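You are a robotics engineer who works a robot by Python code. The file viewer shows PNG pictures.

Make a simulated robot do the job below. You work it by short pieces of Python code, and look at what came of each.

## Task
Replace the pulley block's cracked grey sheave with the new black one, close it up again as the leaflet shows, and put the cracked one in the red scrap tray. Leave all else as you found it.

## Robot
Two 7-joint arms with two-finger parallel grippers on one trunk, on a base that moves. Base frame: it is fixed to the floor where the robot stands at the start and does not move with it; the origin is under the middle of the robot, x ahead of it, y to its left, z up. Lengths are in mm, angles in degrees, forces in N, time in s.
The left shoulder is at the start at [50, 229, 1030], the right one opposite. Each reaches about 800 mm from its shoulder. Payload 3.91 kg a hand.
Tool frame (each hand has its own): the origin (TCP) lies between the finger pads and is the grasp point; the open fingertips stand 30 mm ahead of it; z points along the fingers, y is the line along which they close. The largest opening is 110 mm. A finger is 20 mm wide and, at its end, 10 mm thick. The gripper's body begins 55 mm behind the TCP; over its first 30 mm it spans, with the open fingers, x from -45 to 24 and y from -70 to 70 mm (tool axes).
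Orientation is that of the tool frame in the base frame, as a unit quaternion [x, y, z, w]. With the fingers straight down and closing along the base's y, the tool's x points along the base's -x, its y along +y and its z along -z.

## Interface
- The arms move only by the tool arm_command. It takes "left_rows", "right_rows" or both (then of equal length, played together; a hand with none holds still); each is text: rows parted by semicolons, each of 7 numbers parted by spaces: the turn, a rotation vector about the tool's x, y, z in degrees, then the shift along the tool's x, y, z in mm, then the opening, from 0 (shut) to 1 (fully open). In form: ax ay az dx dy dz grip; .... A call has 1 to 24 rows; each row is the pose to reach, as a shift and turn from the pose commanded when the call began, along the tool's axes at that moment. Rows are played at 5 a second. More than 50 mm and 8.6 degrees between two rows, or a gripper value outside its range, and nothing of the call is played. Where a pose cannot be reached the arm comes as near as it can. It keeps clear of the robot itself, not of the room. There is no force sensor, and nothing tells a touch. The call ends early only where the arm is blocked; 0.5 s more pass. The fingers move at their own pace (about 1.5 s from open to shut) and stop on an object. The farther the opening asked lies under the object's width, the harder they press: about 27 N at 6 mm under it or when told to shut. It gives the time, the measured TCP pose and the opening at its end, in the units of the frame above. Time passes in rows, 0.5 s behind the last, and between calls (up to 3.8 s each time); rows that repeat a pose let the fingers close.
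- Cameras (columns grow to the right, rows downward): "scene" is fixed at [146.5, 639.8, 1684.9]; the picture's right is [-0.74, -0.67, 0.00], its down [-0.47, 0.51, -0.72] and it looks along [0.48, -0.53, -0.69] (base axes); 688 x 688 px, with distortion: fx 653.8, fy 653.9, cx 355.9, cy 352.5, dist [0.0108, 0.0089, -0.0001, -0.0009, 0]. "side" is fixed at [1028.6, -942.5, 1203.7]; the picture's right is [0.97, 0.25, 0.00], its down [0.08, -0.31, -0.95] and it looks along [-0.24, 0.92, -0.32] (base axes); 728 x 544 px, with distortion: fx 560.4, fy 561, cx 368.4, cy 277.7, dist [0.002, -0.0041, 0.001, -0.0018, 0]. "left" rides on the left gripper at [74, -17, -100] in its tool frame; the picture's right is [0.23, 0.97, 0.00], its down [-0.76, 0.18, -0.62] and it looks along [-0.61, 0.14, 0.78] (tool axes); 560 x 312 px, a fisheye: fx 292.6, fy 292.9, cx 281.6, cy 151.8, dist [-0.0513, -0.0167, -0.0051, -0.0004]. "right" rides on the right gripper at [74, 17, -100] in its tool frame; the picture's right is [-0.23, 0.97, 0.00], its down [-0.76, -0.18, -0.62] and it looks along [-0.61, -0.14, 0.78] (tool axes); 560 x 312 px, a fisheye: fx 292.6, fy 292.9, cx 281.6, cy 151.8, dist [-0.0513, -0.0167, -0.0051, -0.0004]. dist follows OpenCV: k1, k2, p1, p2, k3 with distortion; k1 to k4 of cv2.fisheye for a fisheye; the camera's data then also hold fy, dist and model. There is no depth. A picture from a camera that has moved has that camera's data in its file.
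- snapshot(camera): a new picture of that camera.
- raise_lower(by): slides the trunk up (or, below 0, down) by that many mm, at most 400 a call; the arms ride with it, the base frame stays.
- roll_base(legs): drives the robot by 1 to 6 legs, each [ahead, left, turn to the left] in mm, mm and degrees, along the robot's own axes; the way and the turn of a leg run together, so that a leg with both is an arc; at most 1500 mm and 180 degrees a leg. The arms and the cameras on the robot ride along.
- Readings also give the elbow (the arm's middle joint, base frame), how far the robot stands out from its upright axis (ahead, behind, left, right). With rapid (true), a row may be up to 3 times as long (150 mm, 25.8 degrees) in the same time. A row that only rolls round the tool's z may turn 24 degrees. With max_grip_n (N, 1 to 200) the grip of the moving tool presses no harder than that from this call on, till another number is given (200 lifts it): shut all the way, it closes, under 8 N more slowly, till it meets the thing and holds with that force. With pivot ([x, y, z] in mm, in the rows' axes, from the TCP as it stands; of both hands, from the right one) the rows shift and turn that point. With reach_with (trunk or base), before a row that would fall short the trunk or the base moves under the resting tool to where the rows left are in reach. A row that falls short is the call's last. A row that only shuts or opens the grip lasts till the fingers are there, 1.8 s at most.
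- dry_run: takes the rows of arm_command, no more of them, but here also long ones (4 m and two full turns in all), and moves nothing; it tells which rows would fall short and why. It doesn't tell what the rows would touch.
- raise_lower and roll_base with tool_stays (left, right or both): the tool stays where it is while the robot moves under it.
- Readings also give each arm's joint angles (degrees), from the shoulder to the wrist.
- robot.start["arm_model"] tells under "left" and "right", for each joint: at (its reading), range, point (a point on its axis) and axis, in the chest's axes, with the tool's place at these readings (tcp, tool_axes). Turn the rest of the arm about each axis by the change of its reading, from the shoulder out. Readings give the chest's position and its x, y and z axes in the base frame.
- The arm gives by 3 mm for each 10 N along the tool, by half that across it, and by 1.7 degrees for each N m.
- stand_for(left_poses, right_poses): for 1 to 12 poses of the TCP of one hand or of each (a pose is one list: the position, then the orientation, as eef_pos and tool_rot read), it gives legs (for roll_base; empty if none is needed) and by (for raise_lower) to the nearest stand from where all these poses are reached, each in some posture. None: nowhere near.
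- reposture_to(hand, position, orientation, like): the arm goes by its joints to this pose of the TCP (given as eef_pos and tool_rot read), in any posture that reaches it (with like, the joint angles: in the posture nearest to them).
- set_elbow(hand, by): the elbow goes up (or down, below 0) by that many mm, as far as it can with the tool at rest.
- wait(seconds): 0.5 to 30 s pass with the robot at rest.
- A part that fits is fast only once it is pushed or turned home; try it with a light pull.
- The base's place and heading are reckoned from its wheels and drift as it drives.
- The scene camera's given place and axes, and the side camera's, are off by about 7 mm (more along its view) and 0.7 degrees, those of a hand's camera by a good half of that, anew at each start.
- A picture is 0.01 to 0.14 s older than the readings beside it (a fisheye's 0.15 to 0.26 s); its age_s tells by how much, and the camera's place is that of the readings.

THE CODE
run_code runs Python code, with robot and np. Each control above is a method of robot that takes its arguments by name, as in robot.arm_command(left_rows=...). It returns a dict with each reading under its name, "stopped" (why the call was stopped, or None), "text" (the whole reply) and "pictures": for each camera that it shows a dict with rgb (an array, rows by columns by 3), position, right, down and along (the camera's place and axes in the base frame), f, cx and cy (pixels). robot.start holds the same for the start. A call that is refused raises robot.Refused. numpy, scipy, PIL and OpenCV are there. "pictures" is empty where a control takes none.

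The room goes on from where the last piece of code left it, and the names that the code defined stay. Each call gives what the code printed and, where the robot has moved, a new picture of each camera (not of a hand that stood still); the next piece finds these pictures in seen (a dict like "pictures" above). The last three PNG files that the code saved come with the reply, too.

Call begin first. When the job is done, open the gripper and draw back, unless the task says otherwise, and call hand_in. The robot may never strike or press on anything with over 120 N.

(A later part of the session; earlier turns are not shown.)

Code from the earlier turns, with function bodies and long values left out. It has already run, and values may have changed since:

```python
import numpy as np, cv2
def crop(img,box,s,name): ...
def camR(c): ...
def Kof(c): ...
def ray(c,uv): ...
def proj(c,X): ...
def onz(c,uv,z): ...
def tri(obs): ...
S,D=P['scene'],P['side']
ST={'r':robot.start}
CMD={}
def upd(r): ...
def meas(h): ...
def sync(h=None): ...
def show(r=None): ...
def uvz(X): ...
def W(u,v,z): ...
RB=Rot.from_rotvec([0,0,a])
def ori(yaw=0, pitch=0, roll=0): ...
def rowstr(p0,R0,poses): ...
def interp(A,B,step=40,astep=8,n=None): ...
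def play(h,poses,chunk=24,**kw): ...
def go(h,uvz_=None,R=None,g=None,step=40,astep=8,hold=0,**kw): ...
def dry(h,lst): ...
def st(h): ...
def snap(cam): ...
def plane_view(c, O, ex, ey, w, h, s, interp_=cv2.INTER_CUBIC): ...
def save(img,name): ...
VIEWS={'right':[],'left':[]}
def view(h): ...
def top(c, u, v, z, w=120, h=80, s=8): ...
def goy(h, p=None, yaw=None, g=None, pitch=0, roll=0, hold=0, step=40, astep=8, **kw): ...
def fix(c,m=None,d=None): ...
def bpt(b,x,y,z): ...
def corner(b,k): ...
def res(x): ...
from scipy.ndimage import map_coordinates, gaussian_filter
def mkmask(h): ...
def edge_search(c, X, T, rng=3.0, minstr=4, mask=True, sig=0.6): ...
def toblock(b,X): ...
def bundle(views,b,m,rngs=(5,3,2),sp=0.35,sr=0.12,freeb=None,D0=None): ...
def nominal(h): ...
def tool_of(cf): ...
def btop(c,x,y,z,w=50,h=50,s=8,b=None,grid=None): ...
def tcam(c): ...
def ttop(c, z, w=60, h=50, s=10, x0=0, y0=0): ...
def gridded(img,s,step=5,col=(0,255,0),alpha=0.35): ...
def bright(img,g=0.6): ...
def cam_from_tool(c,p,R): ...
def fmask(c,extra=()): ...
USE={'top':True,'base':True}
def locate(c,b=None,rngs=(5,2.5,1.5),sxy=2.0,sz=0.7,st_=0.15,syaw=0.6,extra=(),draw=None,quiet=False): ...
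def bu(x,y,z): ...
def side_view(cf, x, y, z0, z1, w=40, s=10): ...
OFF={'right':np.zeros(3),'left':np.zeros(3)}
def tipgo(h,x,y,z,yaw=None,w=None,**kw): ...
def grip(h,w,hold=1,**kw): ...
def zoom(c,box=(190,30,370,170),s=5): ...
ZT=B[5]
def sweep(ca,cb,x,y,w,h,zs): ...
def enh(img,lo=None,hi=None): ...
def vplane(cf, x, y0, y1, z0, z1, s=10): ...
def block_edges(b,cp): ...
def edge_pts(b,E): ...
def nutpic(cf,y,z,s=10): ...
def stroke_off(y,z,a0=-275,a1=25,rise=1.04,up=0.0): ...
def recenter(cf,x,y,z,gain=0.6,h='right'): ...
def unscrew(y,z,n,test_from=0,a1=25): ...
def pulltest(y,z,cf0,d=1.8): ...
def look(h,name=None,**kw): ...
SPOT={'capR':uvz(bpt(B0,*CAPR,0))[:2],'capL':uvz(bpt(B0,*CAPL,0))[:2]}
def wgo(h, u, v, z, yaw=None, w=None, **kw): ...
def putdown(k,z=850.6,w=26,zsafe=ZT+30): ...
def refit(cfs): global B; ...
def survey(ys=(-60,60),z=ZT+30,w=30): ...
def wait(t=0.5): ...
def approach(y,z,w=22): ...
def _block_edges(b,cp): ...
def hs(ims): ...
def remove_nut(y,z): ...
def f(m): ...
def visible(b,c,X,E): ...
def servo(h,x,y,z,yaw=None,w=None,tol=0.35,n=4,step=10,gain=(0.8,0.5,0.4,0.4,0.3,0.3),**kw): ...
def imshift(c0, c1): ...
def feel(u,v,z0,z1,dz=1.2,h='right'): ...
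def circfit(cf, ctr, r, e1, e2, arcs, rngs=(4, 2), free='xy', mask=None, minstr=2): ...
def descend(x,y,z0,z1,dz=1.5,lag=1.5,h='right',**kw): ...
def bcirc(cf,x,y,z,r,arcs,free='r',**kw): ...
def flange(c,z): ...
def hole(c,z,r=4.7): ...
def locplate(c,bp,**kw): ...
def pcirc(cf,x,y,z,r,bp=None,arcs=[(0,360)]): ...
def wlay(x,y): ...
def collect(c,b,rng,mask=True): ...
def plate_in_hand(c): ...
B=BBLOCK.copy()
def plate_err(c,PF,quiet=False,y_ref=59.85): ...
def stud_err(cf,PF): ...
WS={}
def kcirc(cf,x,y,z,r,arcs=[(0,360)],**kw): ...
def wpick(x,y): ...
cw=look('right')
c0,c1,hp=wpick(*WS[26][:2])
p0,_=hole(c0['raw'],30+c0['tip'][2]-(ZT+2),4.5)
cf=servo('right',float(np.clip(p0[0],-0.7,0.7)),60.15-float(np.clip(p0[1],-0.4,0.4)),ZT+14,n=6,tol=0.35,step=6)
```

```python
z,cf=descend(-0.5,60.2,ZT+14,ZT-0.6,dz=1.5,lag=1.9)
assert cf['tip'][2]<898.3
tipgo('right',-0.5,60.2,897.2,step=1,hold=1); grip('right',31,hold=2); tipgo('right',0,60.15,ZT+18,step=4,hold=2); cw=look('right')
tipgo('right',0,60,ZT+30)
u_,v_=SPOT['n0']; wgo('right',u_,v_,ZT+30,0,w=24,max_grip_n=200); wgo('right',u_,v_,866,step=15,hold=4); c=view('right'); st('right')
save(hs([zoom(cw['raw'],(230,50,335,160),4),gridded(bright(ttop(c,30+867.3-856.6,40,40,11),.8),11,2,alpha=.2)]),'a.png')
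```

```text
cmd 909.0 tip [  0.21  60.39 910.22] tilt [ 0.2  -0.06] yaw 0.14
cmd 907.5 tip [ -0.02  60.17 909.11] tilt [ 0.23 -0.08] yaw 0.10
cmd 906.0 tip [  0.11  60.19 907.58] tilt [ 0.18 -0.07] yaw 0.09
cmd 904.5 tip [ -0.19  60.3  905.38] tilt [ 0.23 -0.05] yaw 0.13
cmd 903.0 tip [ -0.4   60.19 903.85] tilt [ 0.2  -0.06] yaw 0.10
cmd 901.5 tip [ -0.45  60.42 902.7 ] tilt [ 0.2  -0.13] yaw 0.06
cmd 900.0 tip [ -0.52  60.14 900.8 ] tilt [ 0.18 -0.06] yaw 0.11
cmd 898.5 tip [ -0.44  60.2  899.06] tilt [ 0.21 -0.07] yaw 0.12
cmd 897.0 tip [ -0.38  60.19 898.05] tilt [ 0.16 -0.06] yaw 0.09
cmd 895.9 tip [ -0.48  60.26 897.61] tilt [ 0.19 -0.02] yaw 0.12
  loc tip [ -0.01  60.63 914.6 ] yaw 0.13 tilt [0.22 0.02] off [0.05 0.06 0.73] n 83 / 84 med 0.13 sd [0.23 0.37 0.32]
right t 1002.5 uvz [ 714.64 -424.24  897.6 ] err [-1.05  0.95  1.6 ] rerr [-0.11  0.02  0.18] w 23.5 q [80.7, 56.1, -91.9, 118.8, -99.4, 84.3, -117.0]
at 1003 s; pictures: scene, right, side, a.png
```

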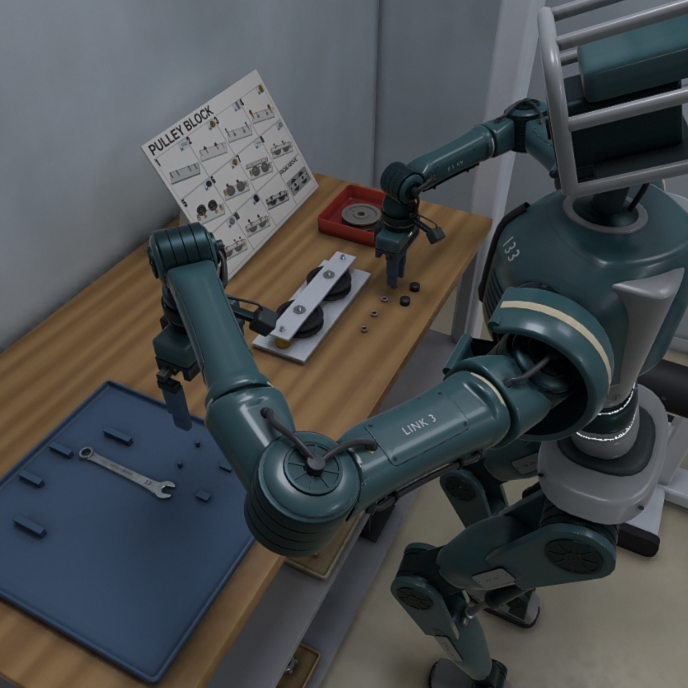

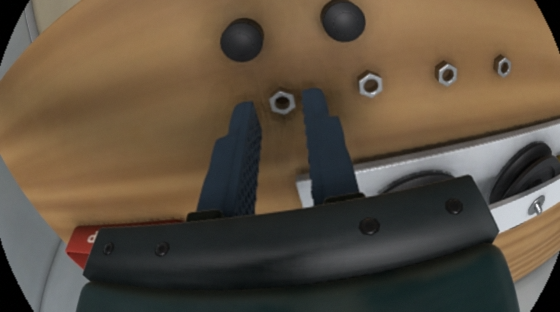

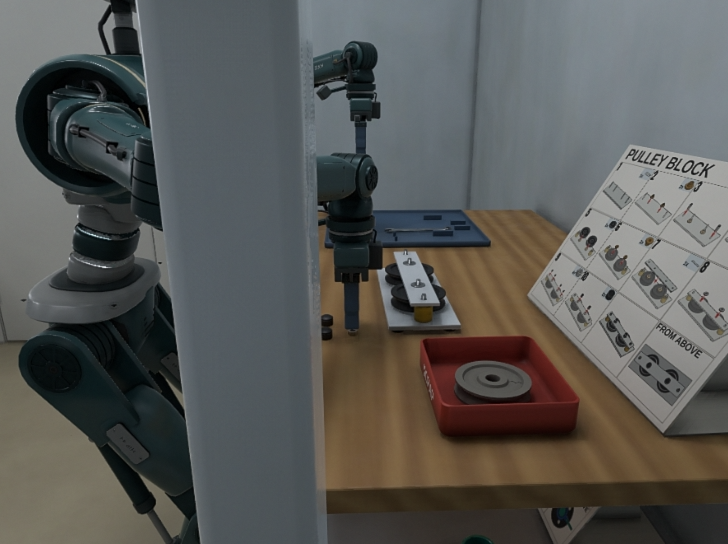

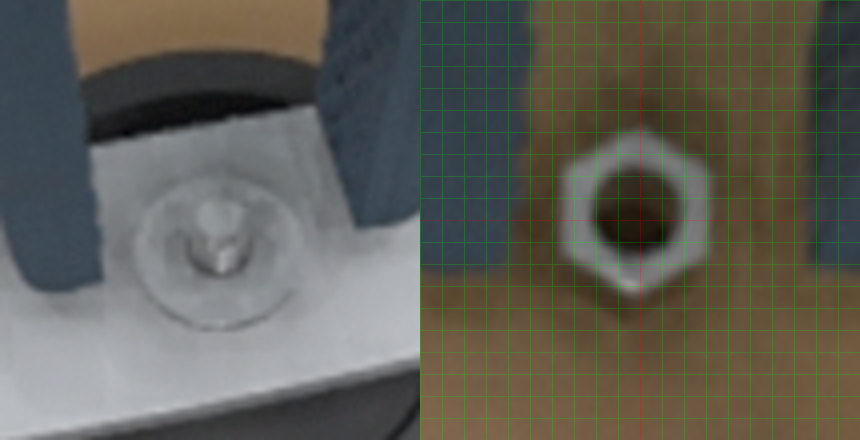

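```python
def hexang(c,ctr):
    # angle of the flats relative to the closing axis (deg, + = anticlockwise from above), tool frame
    tc=tcam(c); th=np.radians(np.arange(0,360,2.)); g=np.asarray(c['rgb'],float); g=g[...,2]*1.5-0.5*g[...,0]
    v=0
    for r_ in (6.7,7.0,7.3):
        uv=proj(tc,ctr+r_*np.c_[np.cos(th),np.sin(th),0*th]); v=v+map_coordinates(g,[uv[:,1],uv[:,0]],order=3)
    f=(v*np.exp(6j*th)).sum(); return -np.degrees(np.angle(f))/6
def nutpick(k):
    u,v=SPOT[k]; yaw=0.
    wgo('right',u,v,ZT+30,0,w=24); wgo('right',u,v,866,step=15,hold=4); c=view('right')
    p,_=hole(c,31+meas('right')[0][2]-30-0.8-856.6,4.2); an=hexang(c,p); print('  angle %.1f'%an)
    u-=p[0]; v+=p[1]+0.1; yaw+=an
    for i in range(4):
        wgo('right',u,v,851.5,yaw,step=5,hold=2); wgo('right',u,v,848.6,step=1,hold=2); c=view('right'); p,_=hole(c,24.4,4.2); an=hexang(c,p); print('  angle %.1f'%an,'read z %.1f'%(meas('right')[0][2]-30))
        if abs(p[0])<0.3 and abs(p[1])<0.8 and abs(an)<3: break
        ca,sa=np.cos(np.radians(yaw)),np.sin(np.radians(yaw)); f,l=-p[0]*0.7,(p[1]+0.1)*0.7
        wgo('right',u,v,851.5,step=2); u+=f*ca-l*sa; v+=f*sa+l*ca; yaw+=an*(abs(an)>2)
    wgo('right',u,v,849.6,step=1,hold=1); grip('right',0,hold=2); print('  w',ST['r']['right_grip_width'])
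    wgo('right',u,v,858,step=2); wgo('right',u,v,880,step=10,hold=2); c2=view('right'); print('  w',ST['r']['right_grip_width'])
    im=hs([gridded(bright(ttop(k_,24.4,30,30,12),.8),12,2,alpha=.2) for k_ in (c,c2)])
    wgo('right',u,v,ZT+30,step=20); return p,im
p,im=nutpick('n0'); save(im,'a.png')
```

```text
hole [-0.41  0.91 40.4 ] r 4.11 (120, 120, 0.07)
  angle -1.1
  hole [-0.07 -1.23 24.4 ] r 4.15 (120, 120, 0.09)
  angle -0.2 read z 850.5
  hole [ 0.1  -0.36 24.4 ] r 4.14 (120, 120, 0.07)
  angle -0.4 read z 849.8
  w 12.2
  w 12.2
at 1015 s; pictures: scene, right, side, a.png
```

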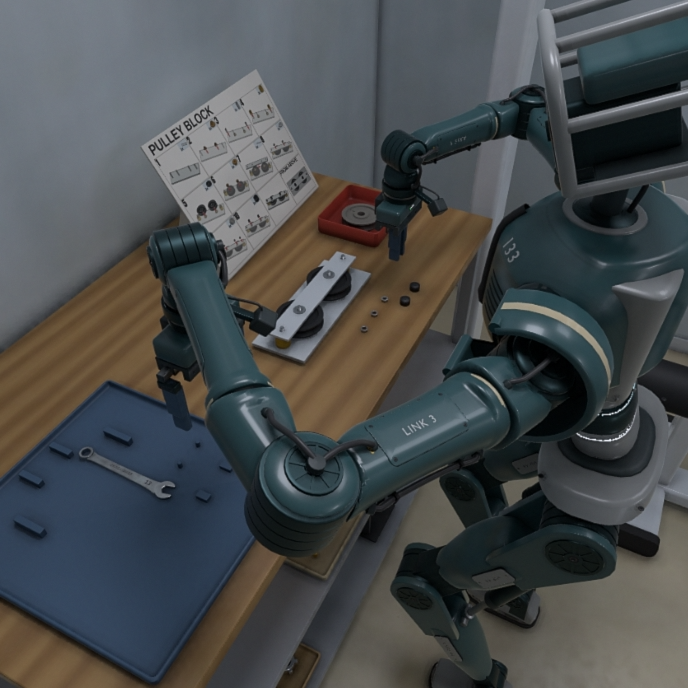

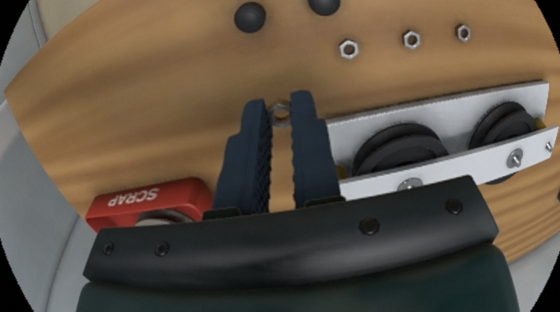

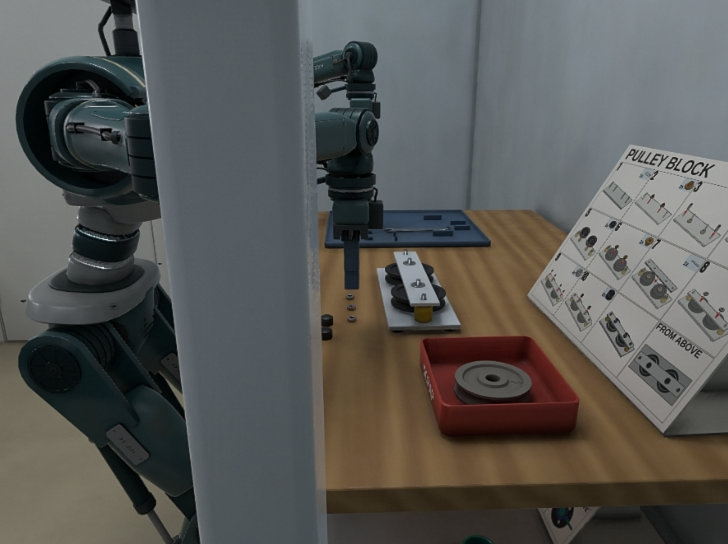

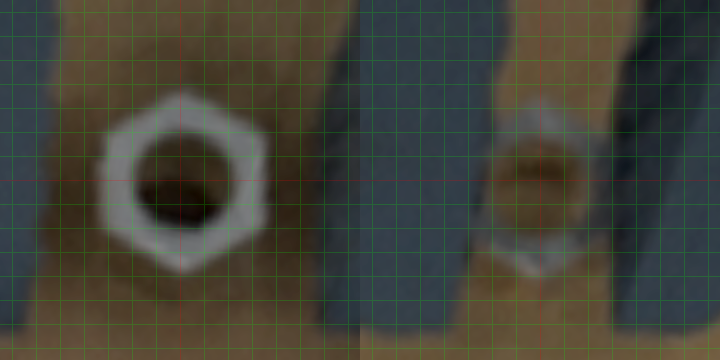

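```python
USE['near']=True
y=-123.25
tipgo('right',0,y,ZT+32,25,hold=3); cf=look('right'); kcirc(cf,0,y,ZT+9,3.2,rngs=(3,2))
cf=servo('right',0,y,ZT+14,n=6,tol=0.35,step=6)
z,cf=descend(0,y,ZT+14,ZT+4.5,dz=1.2,lag=2.0)
save(enh(ttop(cf,24.4,30,30,14)),'a.png')
```

```text
loc tip [  -0.39 -122.9   928.21] yaw 25.11 tilt [0.12 0.26] off [-0.27 -0.2   0.34] n 101 / 110 med 0.16 sd [0.38 0.15 0.47]
   circ [  -1.17 -123.46  905.53] r 3.76 (94, 120, 0.14)
  loc tip [  -0.34 -123.22  910.57] yaw 24.95 tilt [0.06 0.18] off [-0.19 -0.47  0.71] n 92 / 100 med 0.16 sd [0.38 0.15 0.46]
cmd 909.3 tip [  -0.49 -122.97  909.89] tilt [0.11 0.17] yaw 24.92
cmd 908.1 tip [  -0.81 -122.93  908.81] tilt [0.15 0.13] yaw 24.87
cmd 906.9 tip [  -0.79 -122.96  907.57] tilt [0.17 0.13] yaw 24.87
cmd 905.7 tip [  -0.17 -122.89  906.49] tilt [0.11 0.12] yaw 24.85
cmd 904.5 tip [  -0.25 -122.87  906.01] tilt [0.13 0.13] yaw 24.87
cmd 903.3 tip [  -0.63 -123.1   905.38] tilt [0.11 0.14] yaw 24.90
lagging
at 1022 s; pictures: scene, right, side, a.png
```

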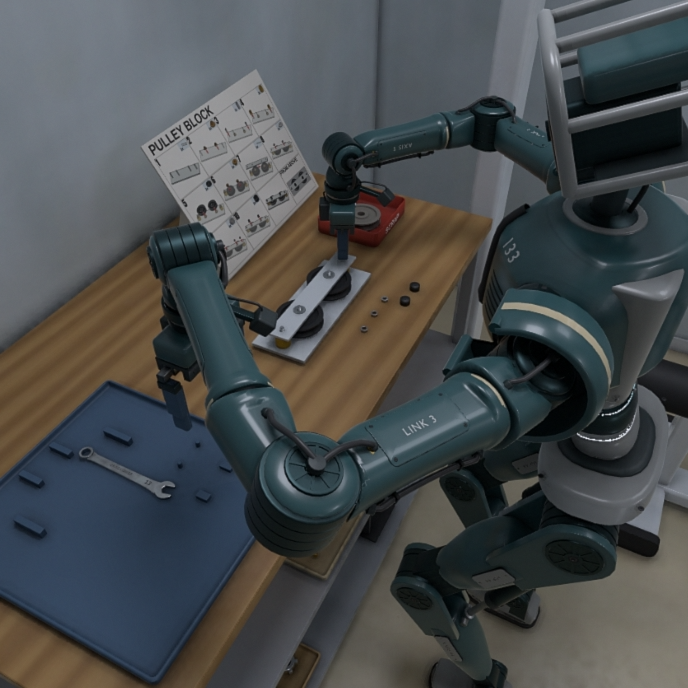

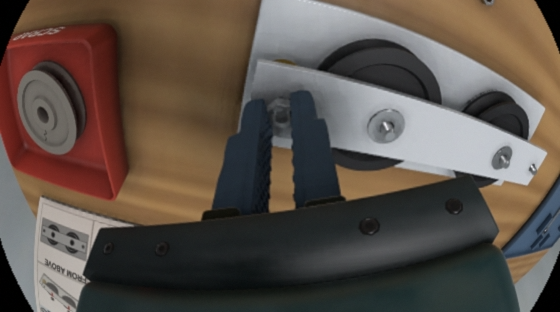

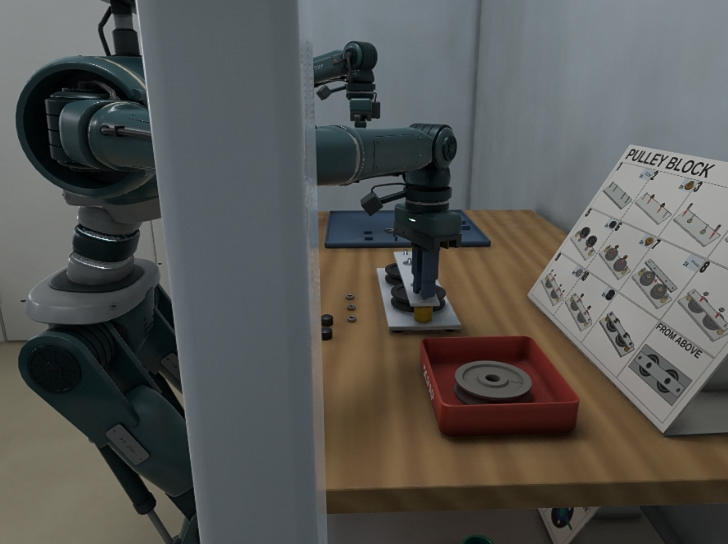

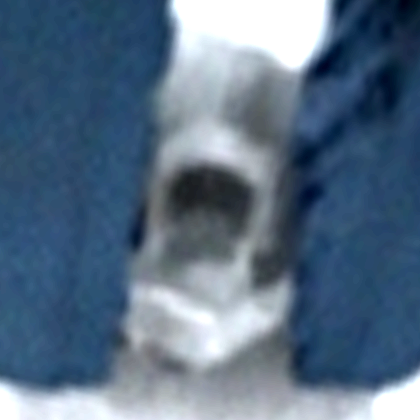

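```python
def zlook(tag=''):
    c=view('right'); cf=locate(c,quiet=True,sz=2.5); cf['raw']=c
    print(tag,'tip',cf['tip'],'yaw %.1f'%cf['yaw'],'cmd z %.1f'%(CMD['right'][0][2]-30+OFF['right'][2]),'read %.1f'%(meas('right')[0][2]-30),'w',ST['r']['right_grip_width'],'sdz %.2f'%cf['sd'][2]); return cf
zlook('start')
tipgo('right',0,y,902.9,-125,hold=1); zlook('half')
tipgo('right',0,y,902.2,-275,hold=2); a_=zlook('end')
tipgo('right',0,y,906.0,step=1,hold=2); b_=zlook('pull')
```

```text
start tip [  -0.58 -123.1   905.34] yaw 24.9 cmd z 903.3 read 904.9 w 12.2 sdz 0.46
half tip [  -1.25 -122.11  904.06] yaw -124.7 cmd z 902.9 read 904.8 w 12.2 sdz 0.61
end tip [  -0.2  -121.4   903.85] yaw 85.3 cmd z 902.2 read 904.7 w 12.2 sdz 0.21
pull tip [  -0.16 -122.12  903.92] yaw 84.9 cmd z 906.0 read 904.7 w 12.2 sdz 0.22
at 1032 s; pictures: scene, right, side
```

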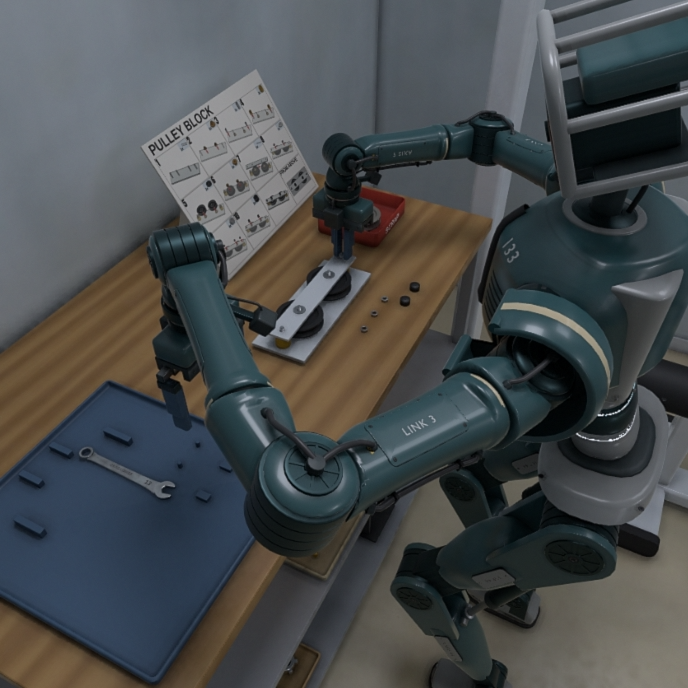

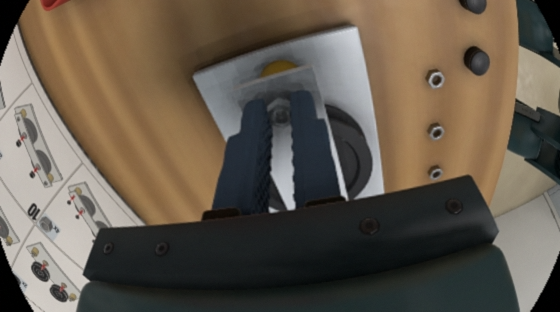

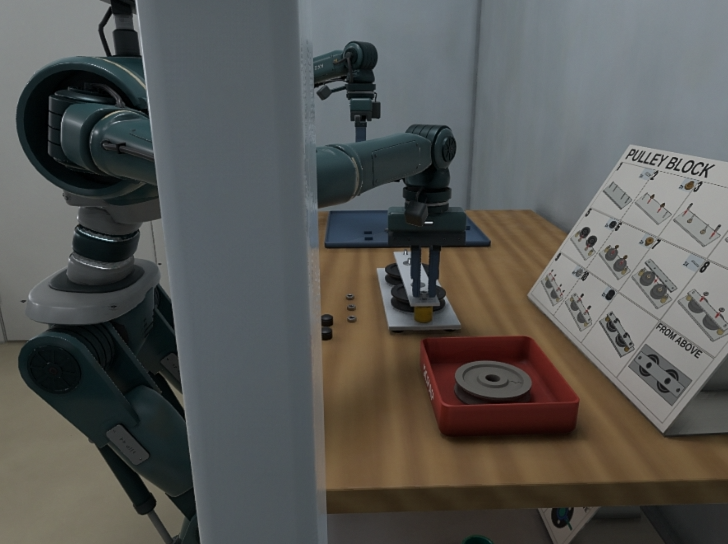

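```python
def stroke_on(y,z,deg=300,a1=25,ims=None,zn=None):
    # z: fingertip height for gripping; returns new z
    h='right'
    tipgo(h,0,y,z,step=1,hold=0); grip(h,22,hold=1); goy(h,None,a1+B[2],hold=2)
    cf=look(h,quiet=True); e=cf['tip']-np.array([0,y,z])
    if np.abs(e).max()>0.5:
        recenter(cf,0,y,z,0.6); tipgo(h,0,y,z,hold=2); cf=look(h,quiet=True)
    if ims is not None: ims.append(nutpic(cf,y,z+5.2,8))
    grip(h,0,hold=1); w0=ST['r']['right_grip_width']; z2=z-1.25*deg/360
    tipgo(h,0,y,z2,a1-deg,hold=2); c2=look(h,quiet=True)
    print('open tip',cf['tip'],'-> tip',c2['tip'],'yaw lag %.1f'%((c2['yaw']-(a1-deg)+180)%360-180),'w',w0,ST['r']['right_grip_width'],'cmd z %.2f'%z2)
    return z2
z=904.0; ims=[]
for k in range(4): z=stroke_on(y,z,ims=ims)
tipgo('right',0,y,z,step=1); grip('right',22,hold=1); goy('right',None,25+B[2],hold=2); cf=look('right'); ims.append(nutpic(cf,y,z+5.2,8))
save(hs(ims),'a.png')
```

```text
open tip [   0.07 -122.81  904.77] -> tip [  -0.21 -122.92  903.5 ] yaw lag 0.5 w 12.0 12.0 cmd z 902.96
open tip [  -0.06 -123.2   903.11] -> tip [  -0.02 -122.73  902.25] yaw lag 0.2 w 12.3 12.3 cmd z 901.92
open tip [  -1.17 -122.94  902.28] -> tip [  -0.35 -122.59  901.41] yaw lag 0.5 w 12.3 12.3 cmd z 900.88
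open tip [   0.49 -123.51  900.1 ] -> tip [  -0.26 -122.56  899.45] yaw lag 0.6 w 12.4 12.4 cmd z 899.83
  loc tip [  -0.4  -122.97  900.18] yaw 23.48 tilt [0.18 0.1 ] off [-0.18 -0.26  0.99] n 92 / 99 med 0.19 sd [0.25 0.13 0.38]
at 1098 s; pictures: scene, right, side, a.png
```

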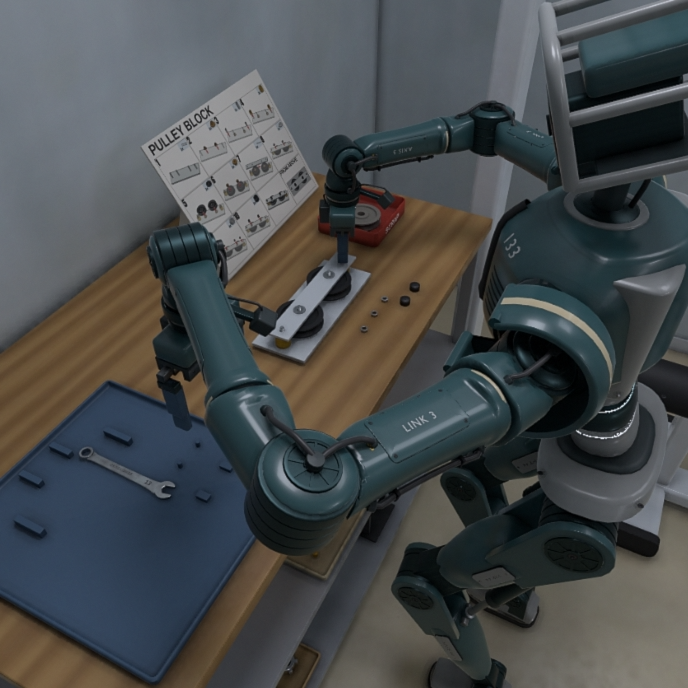

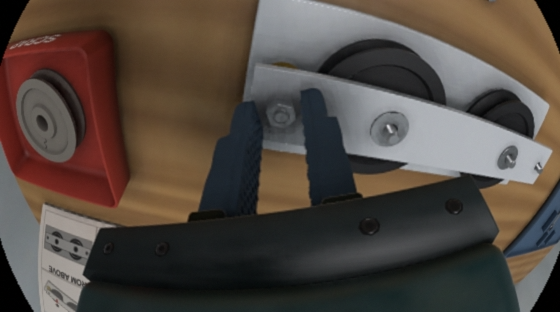

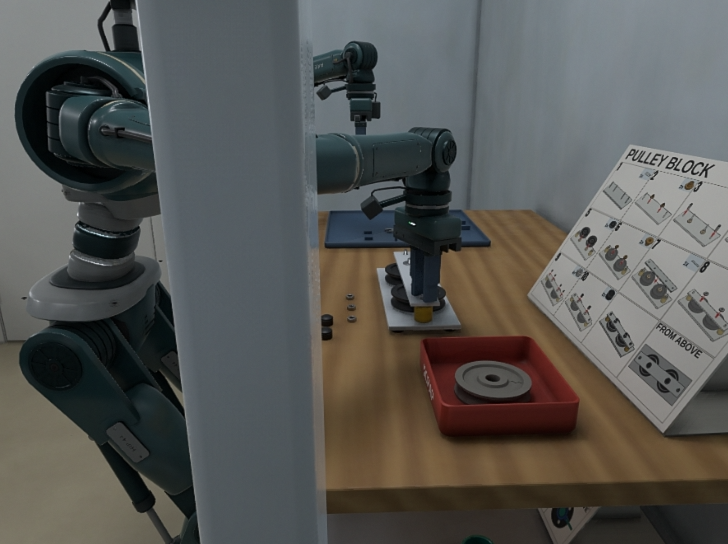

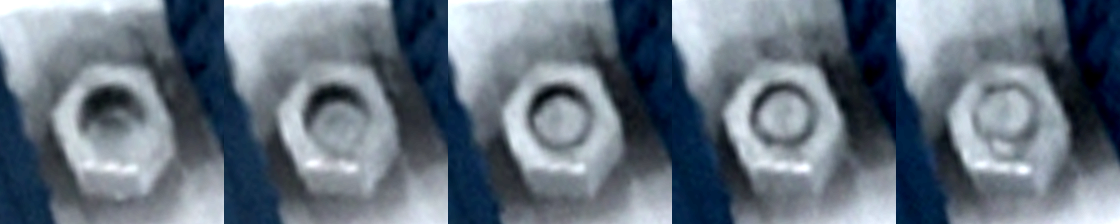

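```python
def ryaw():
    ya=(RB.inv()*meas('right')[1]).apply([0,1,0]); return np.degrees(np.arctan2(-ya[0],ya[1]))-B[2]
wrap=lambda a:(a+180)%360-180
def tighten(y,z,a0=25,a_end=-275,da=15,zmin=None,verbose=True,dw=0.35,lagmax=2.5):
    h='right'; grip(h,0,hold=1); w0=ST['r']['right_grip_width']; a_=a0; c=look(h,quiet=True,syaw=2); l0=wrap(c['yaw']-a_)
    while a_>a_end+1e-6:
        a_=max(a_-da,a_end); z=max(z-1.25*da/360,zmin)
        tipgo(h,0,y,z,a_,astep=5,hold=1); c=look(h,quiet=True,syaw=2); w=ST['r']['right_grip_width']
        lv=wrap(c['yaw']-a_); lr=wrap(ryaw()-a_)
        if verbose: print('a %d'%a_,'lag vis %.1f read %.1f'%(lv,lr),'w',w,'z %.1f'%c['tip'][2])
        if w-w0>dw or lv-l0>lagmax: print('tight at',a_); return a_,z,True
    return a_,z,False
ang,z,t_=tighten(y,z,zmin=898.4,da=20)
```

```text
a 5 lag vis -0.7 read -0.2 w 12.2 z 899.8
a -15 lag vis -0.6 read 0.0 w 12.2 z 899.8
a -35 lag vis 2.8 read 0.0 w 12.2 z 899.5
tight at -35
at 1102 s; pictures: scene, right, side
```

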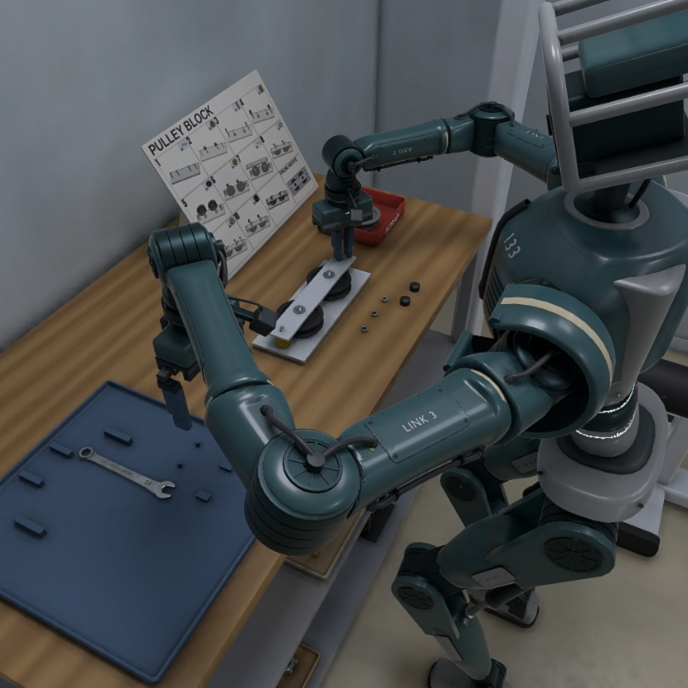

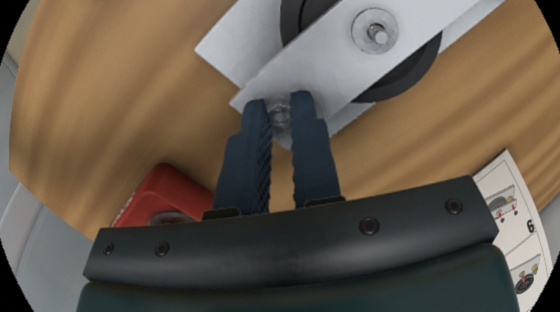

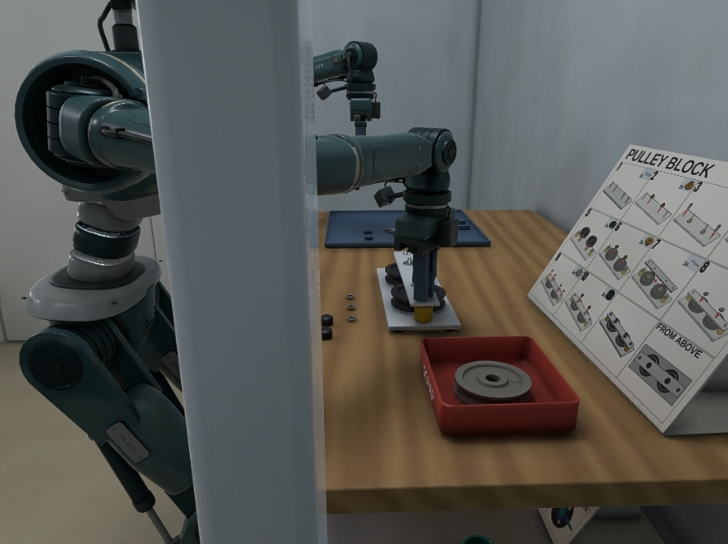

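```python
c=view('right'); cf=locate(c,syaw=2,draw='a.png'); cf=locate(c,syaw=0.5); cf=locate(VIEWS['right'][-2],syaw=0.5)
s_=snap('scene')
save(np.hstack([gridded(bright(top(k,823,-283,862,340,150,2),.8),2,10,alpha=.2) for k in (S,s_)]),'b.png')
```

```text
loc tip [   0.1  -123.25  899.55] yaw -32.22 tilt [0.09 0.03] off [ 0.37 -0.49  0.57] n 63 / 63 med 0.09 sd [0.17 0.21 0.25]
  loc tip [  -0.05 -124.15  899.14] yaw -34.26 tilt [-0.03 -0.03] off [ 0.3  -1.37  0.16] n 12 / 27 med 0.53 sd [0.27 0.38 0.39]
  loc tip [  -0.05 -124.16  899.12] yaw -34.25 tilt [-0.03 -0.03] off [ 0.31 -1.38  0.14] n 13 / 27 med 0.50 sd [0.27 0.38 0.39]
at 1102 s; pictures: a.png, b.png
```

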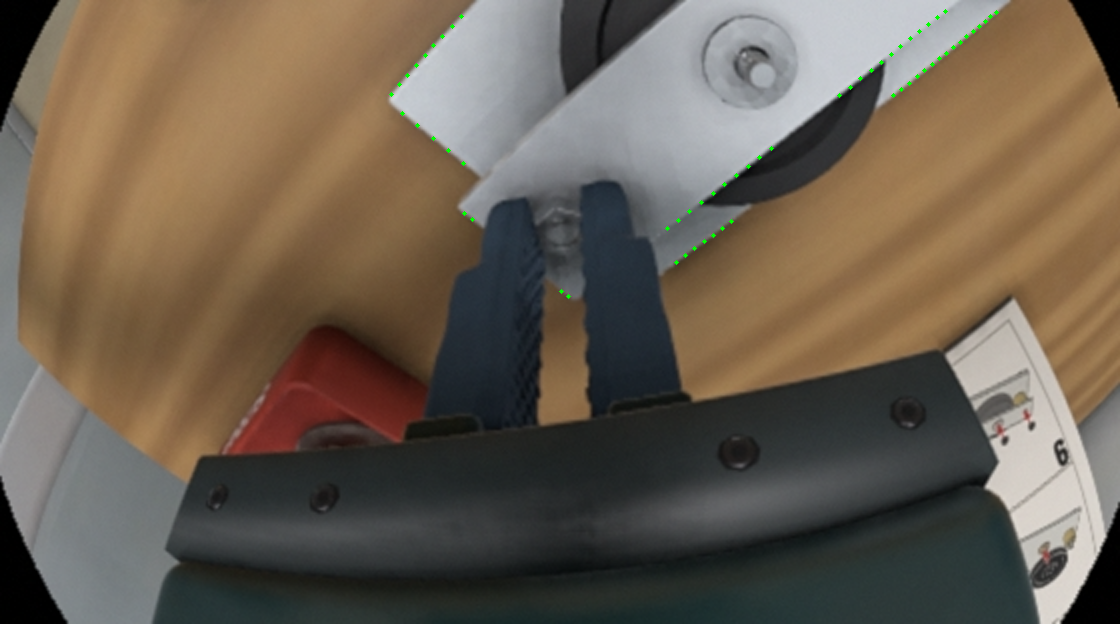

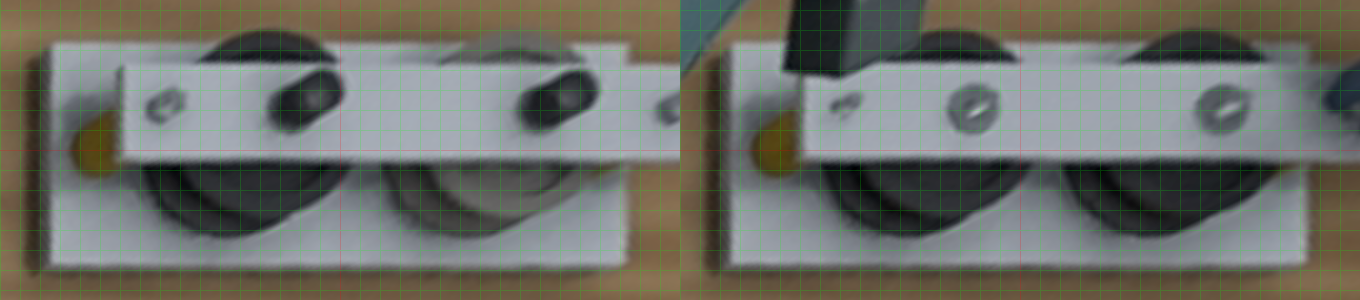

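```python
st('right'); wait(1.0); st('right'); cf=look('right',syaw=2)
for a_ in (-40,-45,-50):
    tipgo('right',0,y,z,a_,astep=3,hold=2); c=look('right',quiet=True,syaw=3,rngs=(8,5,2.5,1.5,1.0))
    print(a_,'lag vis %.2f read %.2f'%(wrap(c['yaw']-a_),wrap(ryaw()-a_)),'w',ST['r']['right_grip_width'],'q7',ST['r']['right_joint angles'][-1],'n',c['nin'],c['tip'])
    if wrap(c['yaw']-a_)>5: break
save(enh(ttop(c,24.4,30,30,14)),'a.png')
```

```text
right t 1102.4 uvz [ 825.03 -406.46  930.4 ] err [-0.01  0.11  1.42] rerr [0.05 0.1  0.01] w 12.2 q [81.7, 41.4, -85.1, 92.3, -96.1, 89.6, -95.5]
right t 1103.4 uvz [ 825.03 -406.46  930.4 ] err [-0.01  0.11  1.42] rerr [0.05 0.1  0.14] w 12.2 q [81.7, 41.4, -85.1, 92.3, -96.1, 89.6, -95.6]
  loc tip [   0.07 -123.26  899.58] yaw -34.89 tilt [0.1  0.04] off [ 0.34 -0.51  0.6 ] n 58 / 59 med 0.10 sd [0.17 0.21 0.25]
-40 lag vis 0.43 read 0.13 w 12.2 q7 -90.6 n 53 [   0.04 -123.17  899.73]
-45 lag vis 0.45 read 0.21 w 12.2 q7 -85.6 n 47 [   0.12 -123.1   899.73]
-50 lag vis 0.49 read 0.09 w 12.2 q7 -80.6 n 48 [   0.13 -123.12  899.7 ]
at 1106 s; pictures: scene, right, side, a.png
```

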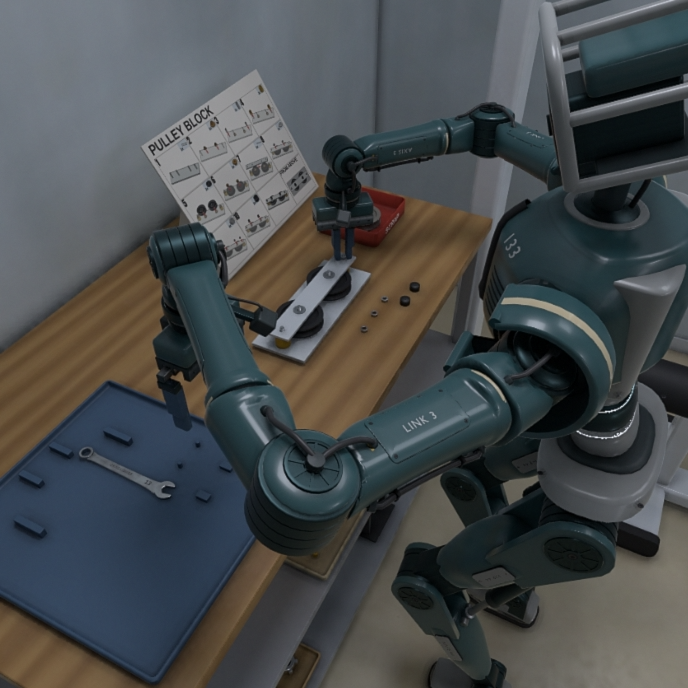

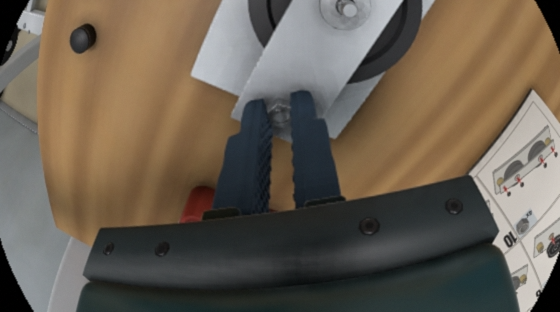

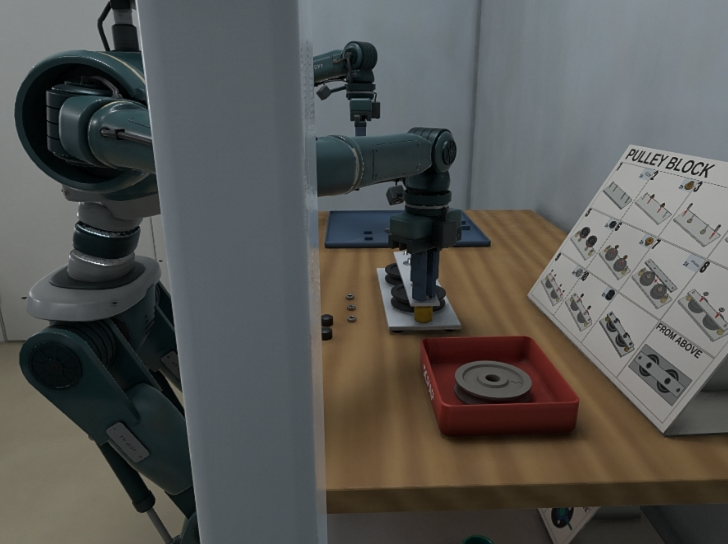

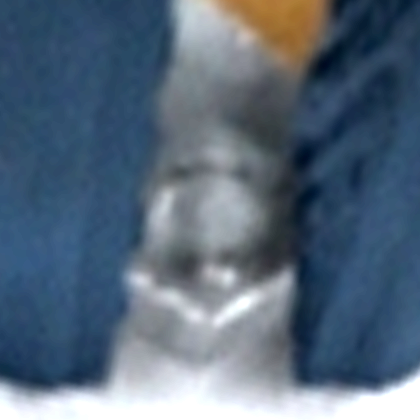

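```python
def tighten(y,z,a0=25,a_end=-275,da=15,zmin=None,verbose=True,dw=0.35,lagmax=1.2,regrip=True):
    h='right'
    if regrip: grip(h,0,hold=1)
    w0=ST['r']['right_grip_width']; a_=a0; log=[]
    while a_>a_end+1e-6:
        a_=max(a_-da,a_end); z=max(z-1.25*da/360,zmin)
        tipgo(h,0,y,z,a_,astep=5,hold=3); c=look(h,quiet=True,syaw=2); w=ST['r']['right_grip_width']
        lv=wrap(c['yaw']-a_); lr=wrap(ryaw()-a_)
        log.append('%d: %.1f/%.1f w%.1f z%.1f'%(a_,lv,lr,w,c['tip'][2]))
        if w-w0>dw or lr>lagmax or lv>lagmax+0.8: print(' | '.join(log)); print('tight at',a_); return a_,z,True
    print(' | '.join(log)); return a_,z,False
ang,z,t_=tighten(y,z,a0=-50,zmin=898.4,da=15,regrip=False)
```

```text
-65: 0.0/-0.0 w12.2 z899.7 | -80: 0.1/-0.0 w12.2 z899.6 | -95: -0.2/0.0 w12.2 z899.5 | -110: -0.3/-0.3 w12.2 z899.2 | -125: -0.2/-0.2 w12.2 z899.1 | -140: -0.2/-0.0 w12.2 z899.4 | -155: 0.0/0.1 w12.2 z899.4 | -170: -0.0/-0.1 w12.2 z899.0 | -185: -0.1/-0.1 w12.2 z899.0 | -200: 0.2/0.2 w12.2 z899.1 | -215: -0.2/-0.1 w12.2 z898.8 | -230: -0.1/-0.0 w12.2 z899.1 | -245: 0.2/0.1 w12.2 z899.1 | -260: 0.1/0.2 w12.2 z899.0 | -275: -0.0/0.0 w12.2 z898.8
at 1126 s; pictures: scene, right, side
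```

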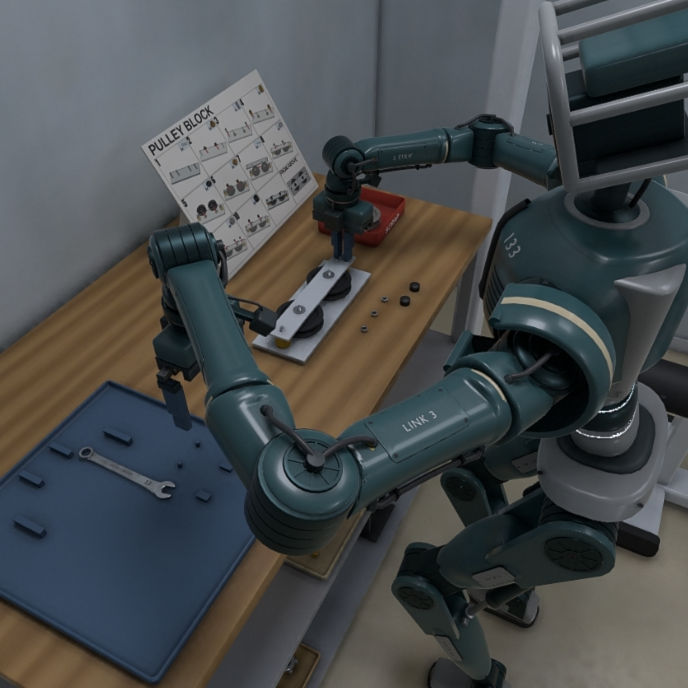

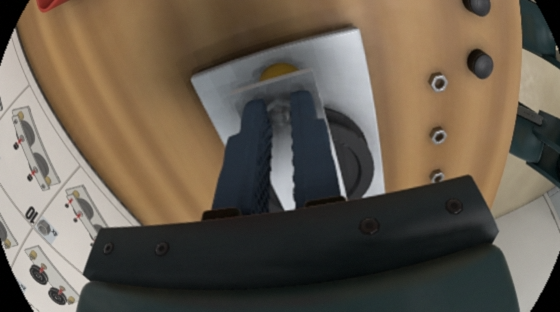

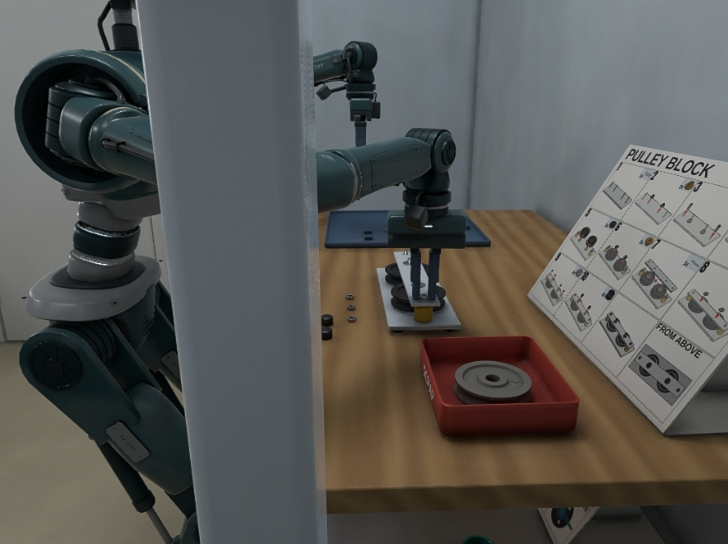

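```python
def regrip_look(y,z,a1=25):
    h='right'; tipgo(h,0,y,z,step=1,hold=0); grip(h,22,hold=1); goy(h,None,a1+B[2],hold=3)
    cf=look(h,quiet=True)
    for i in range(2):
        if np.abs(cf['tip']-np.array([0,y,z])).max()<0.5: break
        recenter(cf,0,y,z,0.6); tipgo(h,0,y,z,hold=2); cf=look(h,quiet=True)
    print('open tip',cf['tip']); return cf
cf=regrip_look(y,898.7); i0=nutpic(cf,y,ZT+6.5,14)
ang,z,t_=tighten(y,898.7,zmin=898.4,da=10)
save(hs([i0,enh(ttop(VIEWS['right'][-1],24.4,28,28,14))]),'a.png')
```

```text
open tip [   0.18 -123.03  898.68]
15: 0.4/0.4 w12.4 z899.1 | 5: 0.5/0.3 w12.4 z898.9 | -5: 0.2/0.4 w12.5 z899.5 | -15: 0.3/0.4 w12.2 z899.2 | -25: -0.1/0.2 w13.6 z899.0
tight at -25
at 1139 s; pictures: scene, right, side, a.png
```

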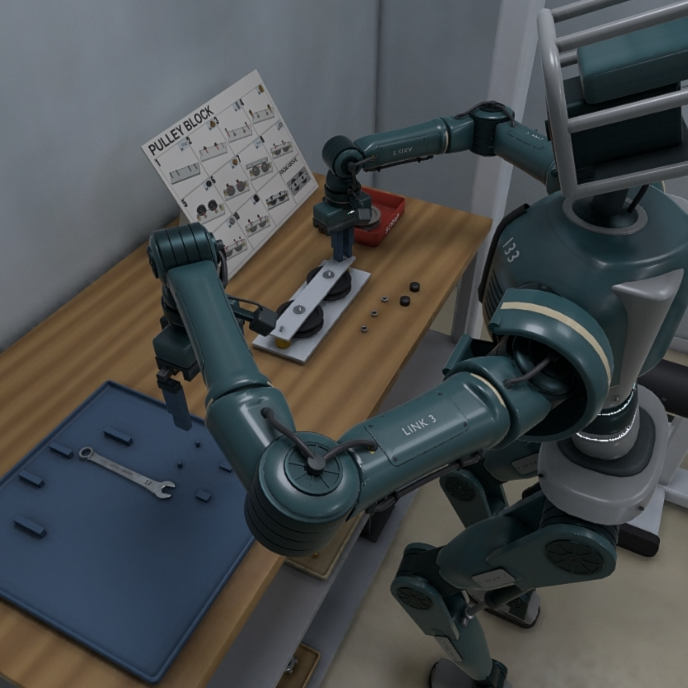

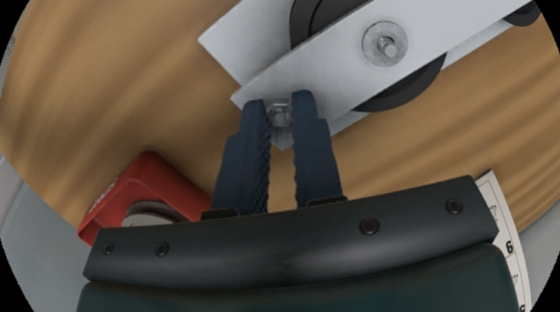

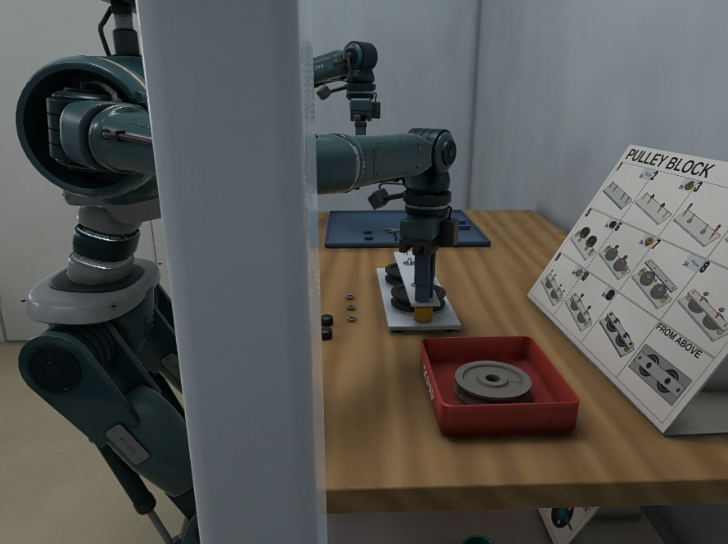

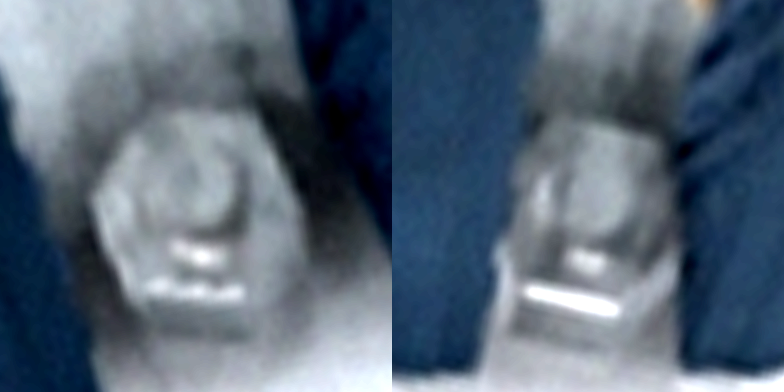

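```python
def nutang(cf,y,z):
    # angle of the nut's flats in block axes (mod 60), from the outline of its top face
    best=[]
    g=gaussian_filter(np.asarray(cf['rgb'],float).mean(2),0.5)
    for an in np.arange(-30,30,1.):
      for dx in (-.8,-.4,0,.4,.8):
        for dy in (-.4,0,.4):
            ph=np.radians(an+90+60*np.arange(6)); n=np.c_[np.cos(ph),np.sin(ph)]; t=np.c_[-n[:,1],n[:,0]]; ss=np.linspace(-2.8,2.8,7)
            Pn=lambda r:(n[:,None]*r+t[:,None]*ss[None,:,None]).reshape(-1,2)
            I=[]
            for r_ in (6.0,7.0):
                q=Pn(r_); uv=proj(cf,bpt(B,q[:,0]+dx,q[:,1]+y+dy,z)); I.append(map_coordinates(g,[uv[:,1],uv[:,0]],order=1))
            best.append((np.sqrt(np.abs((I[0]-I[1]).reshape(6,7).mean(1))).sum(),an,dx,dy))
    return max(best)
tipgo('right',0,y,899.0,step=1,hold=0); grip('right',24,hold=1); tipgo('right',0,y,899.0,0,hold=3); cf=look('right')
ref=[c for c in VIEWS['right'] if abs(toblock(B,c['cmd'][0])[0][1]+123.6)<1.5 and c['w']>20 and c['cmd'][0][2]<929][0]
cr=locate(ref)
print(nutang(cf,y,ZT+6.5),nutang(cr,y,ZT+6.5))
save(hs([gridded(nutpic(c,y,ZT+6.5,16),16,2,alpha=.15) for c in (cr,cf)]),'a.png')
```

```text
loc tip [  -0.88 -123.61  900.6 ] yaw 0.21 tilt [0.38 0.15] off [-0.82 -0.8   1.42] n 78 / 82 med 0.22 sd [0.25 0.16 0.38]
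  loc tip [  -0.88 -123.92  898.62] yaw -0.00 tilt [0.15 0.12] off [-0.56 -1.04  1.13] n 80 / 83 med 0.12 sd [0.24 0.15 0.37]
(np.float64(24.327630511759892), np.float64(-9.0), -0.8, 0) (np.float64(23.667989109488953), np.float64(1.0), -0.4, 0)
at 1141 s; pictures: scene, right, side, a.png
```

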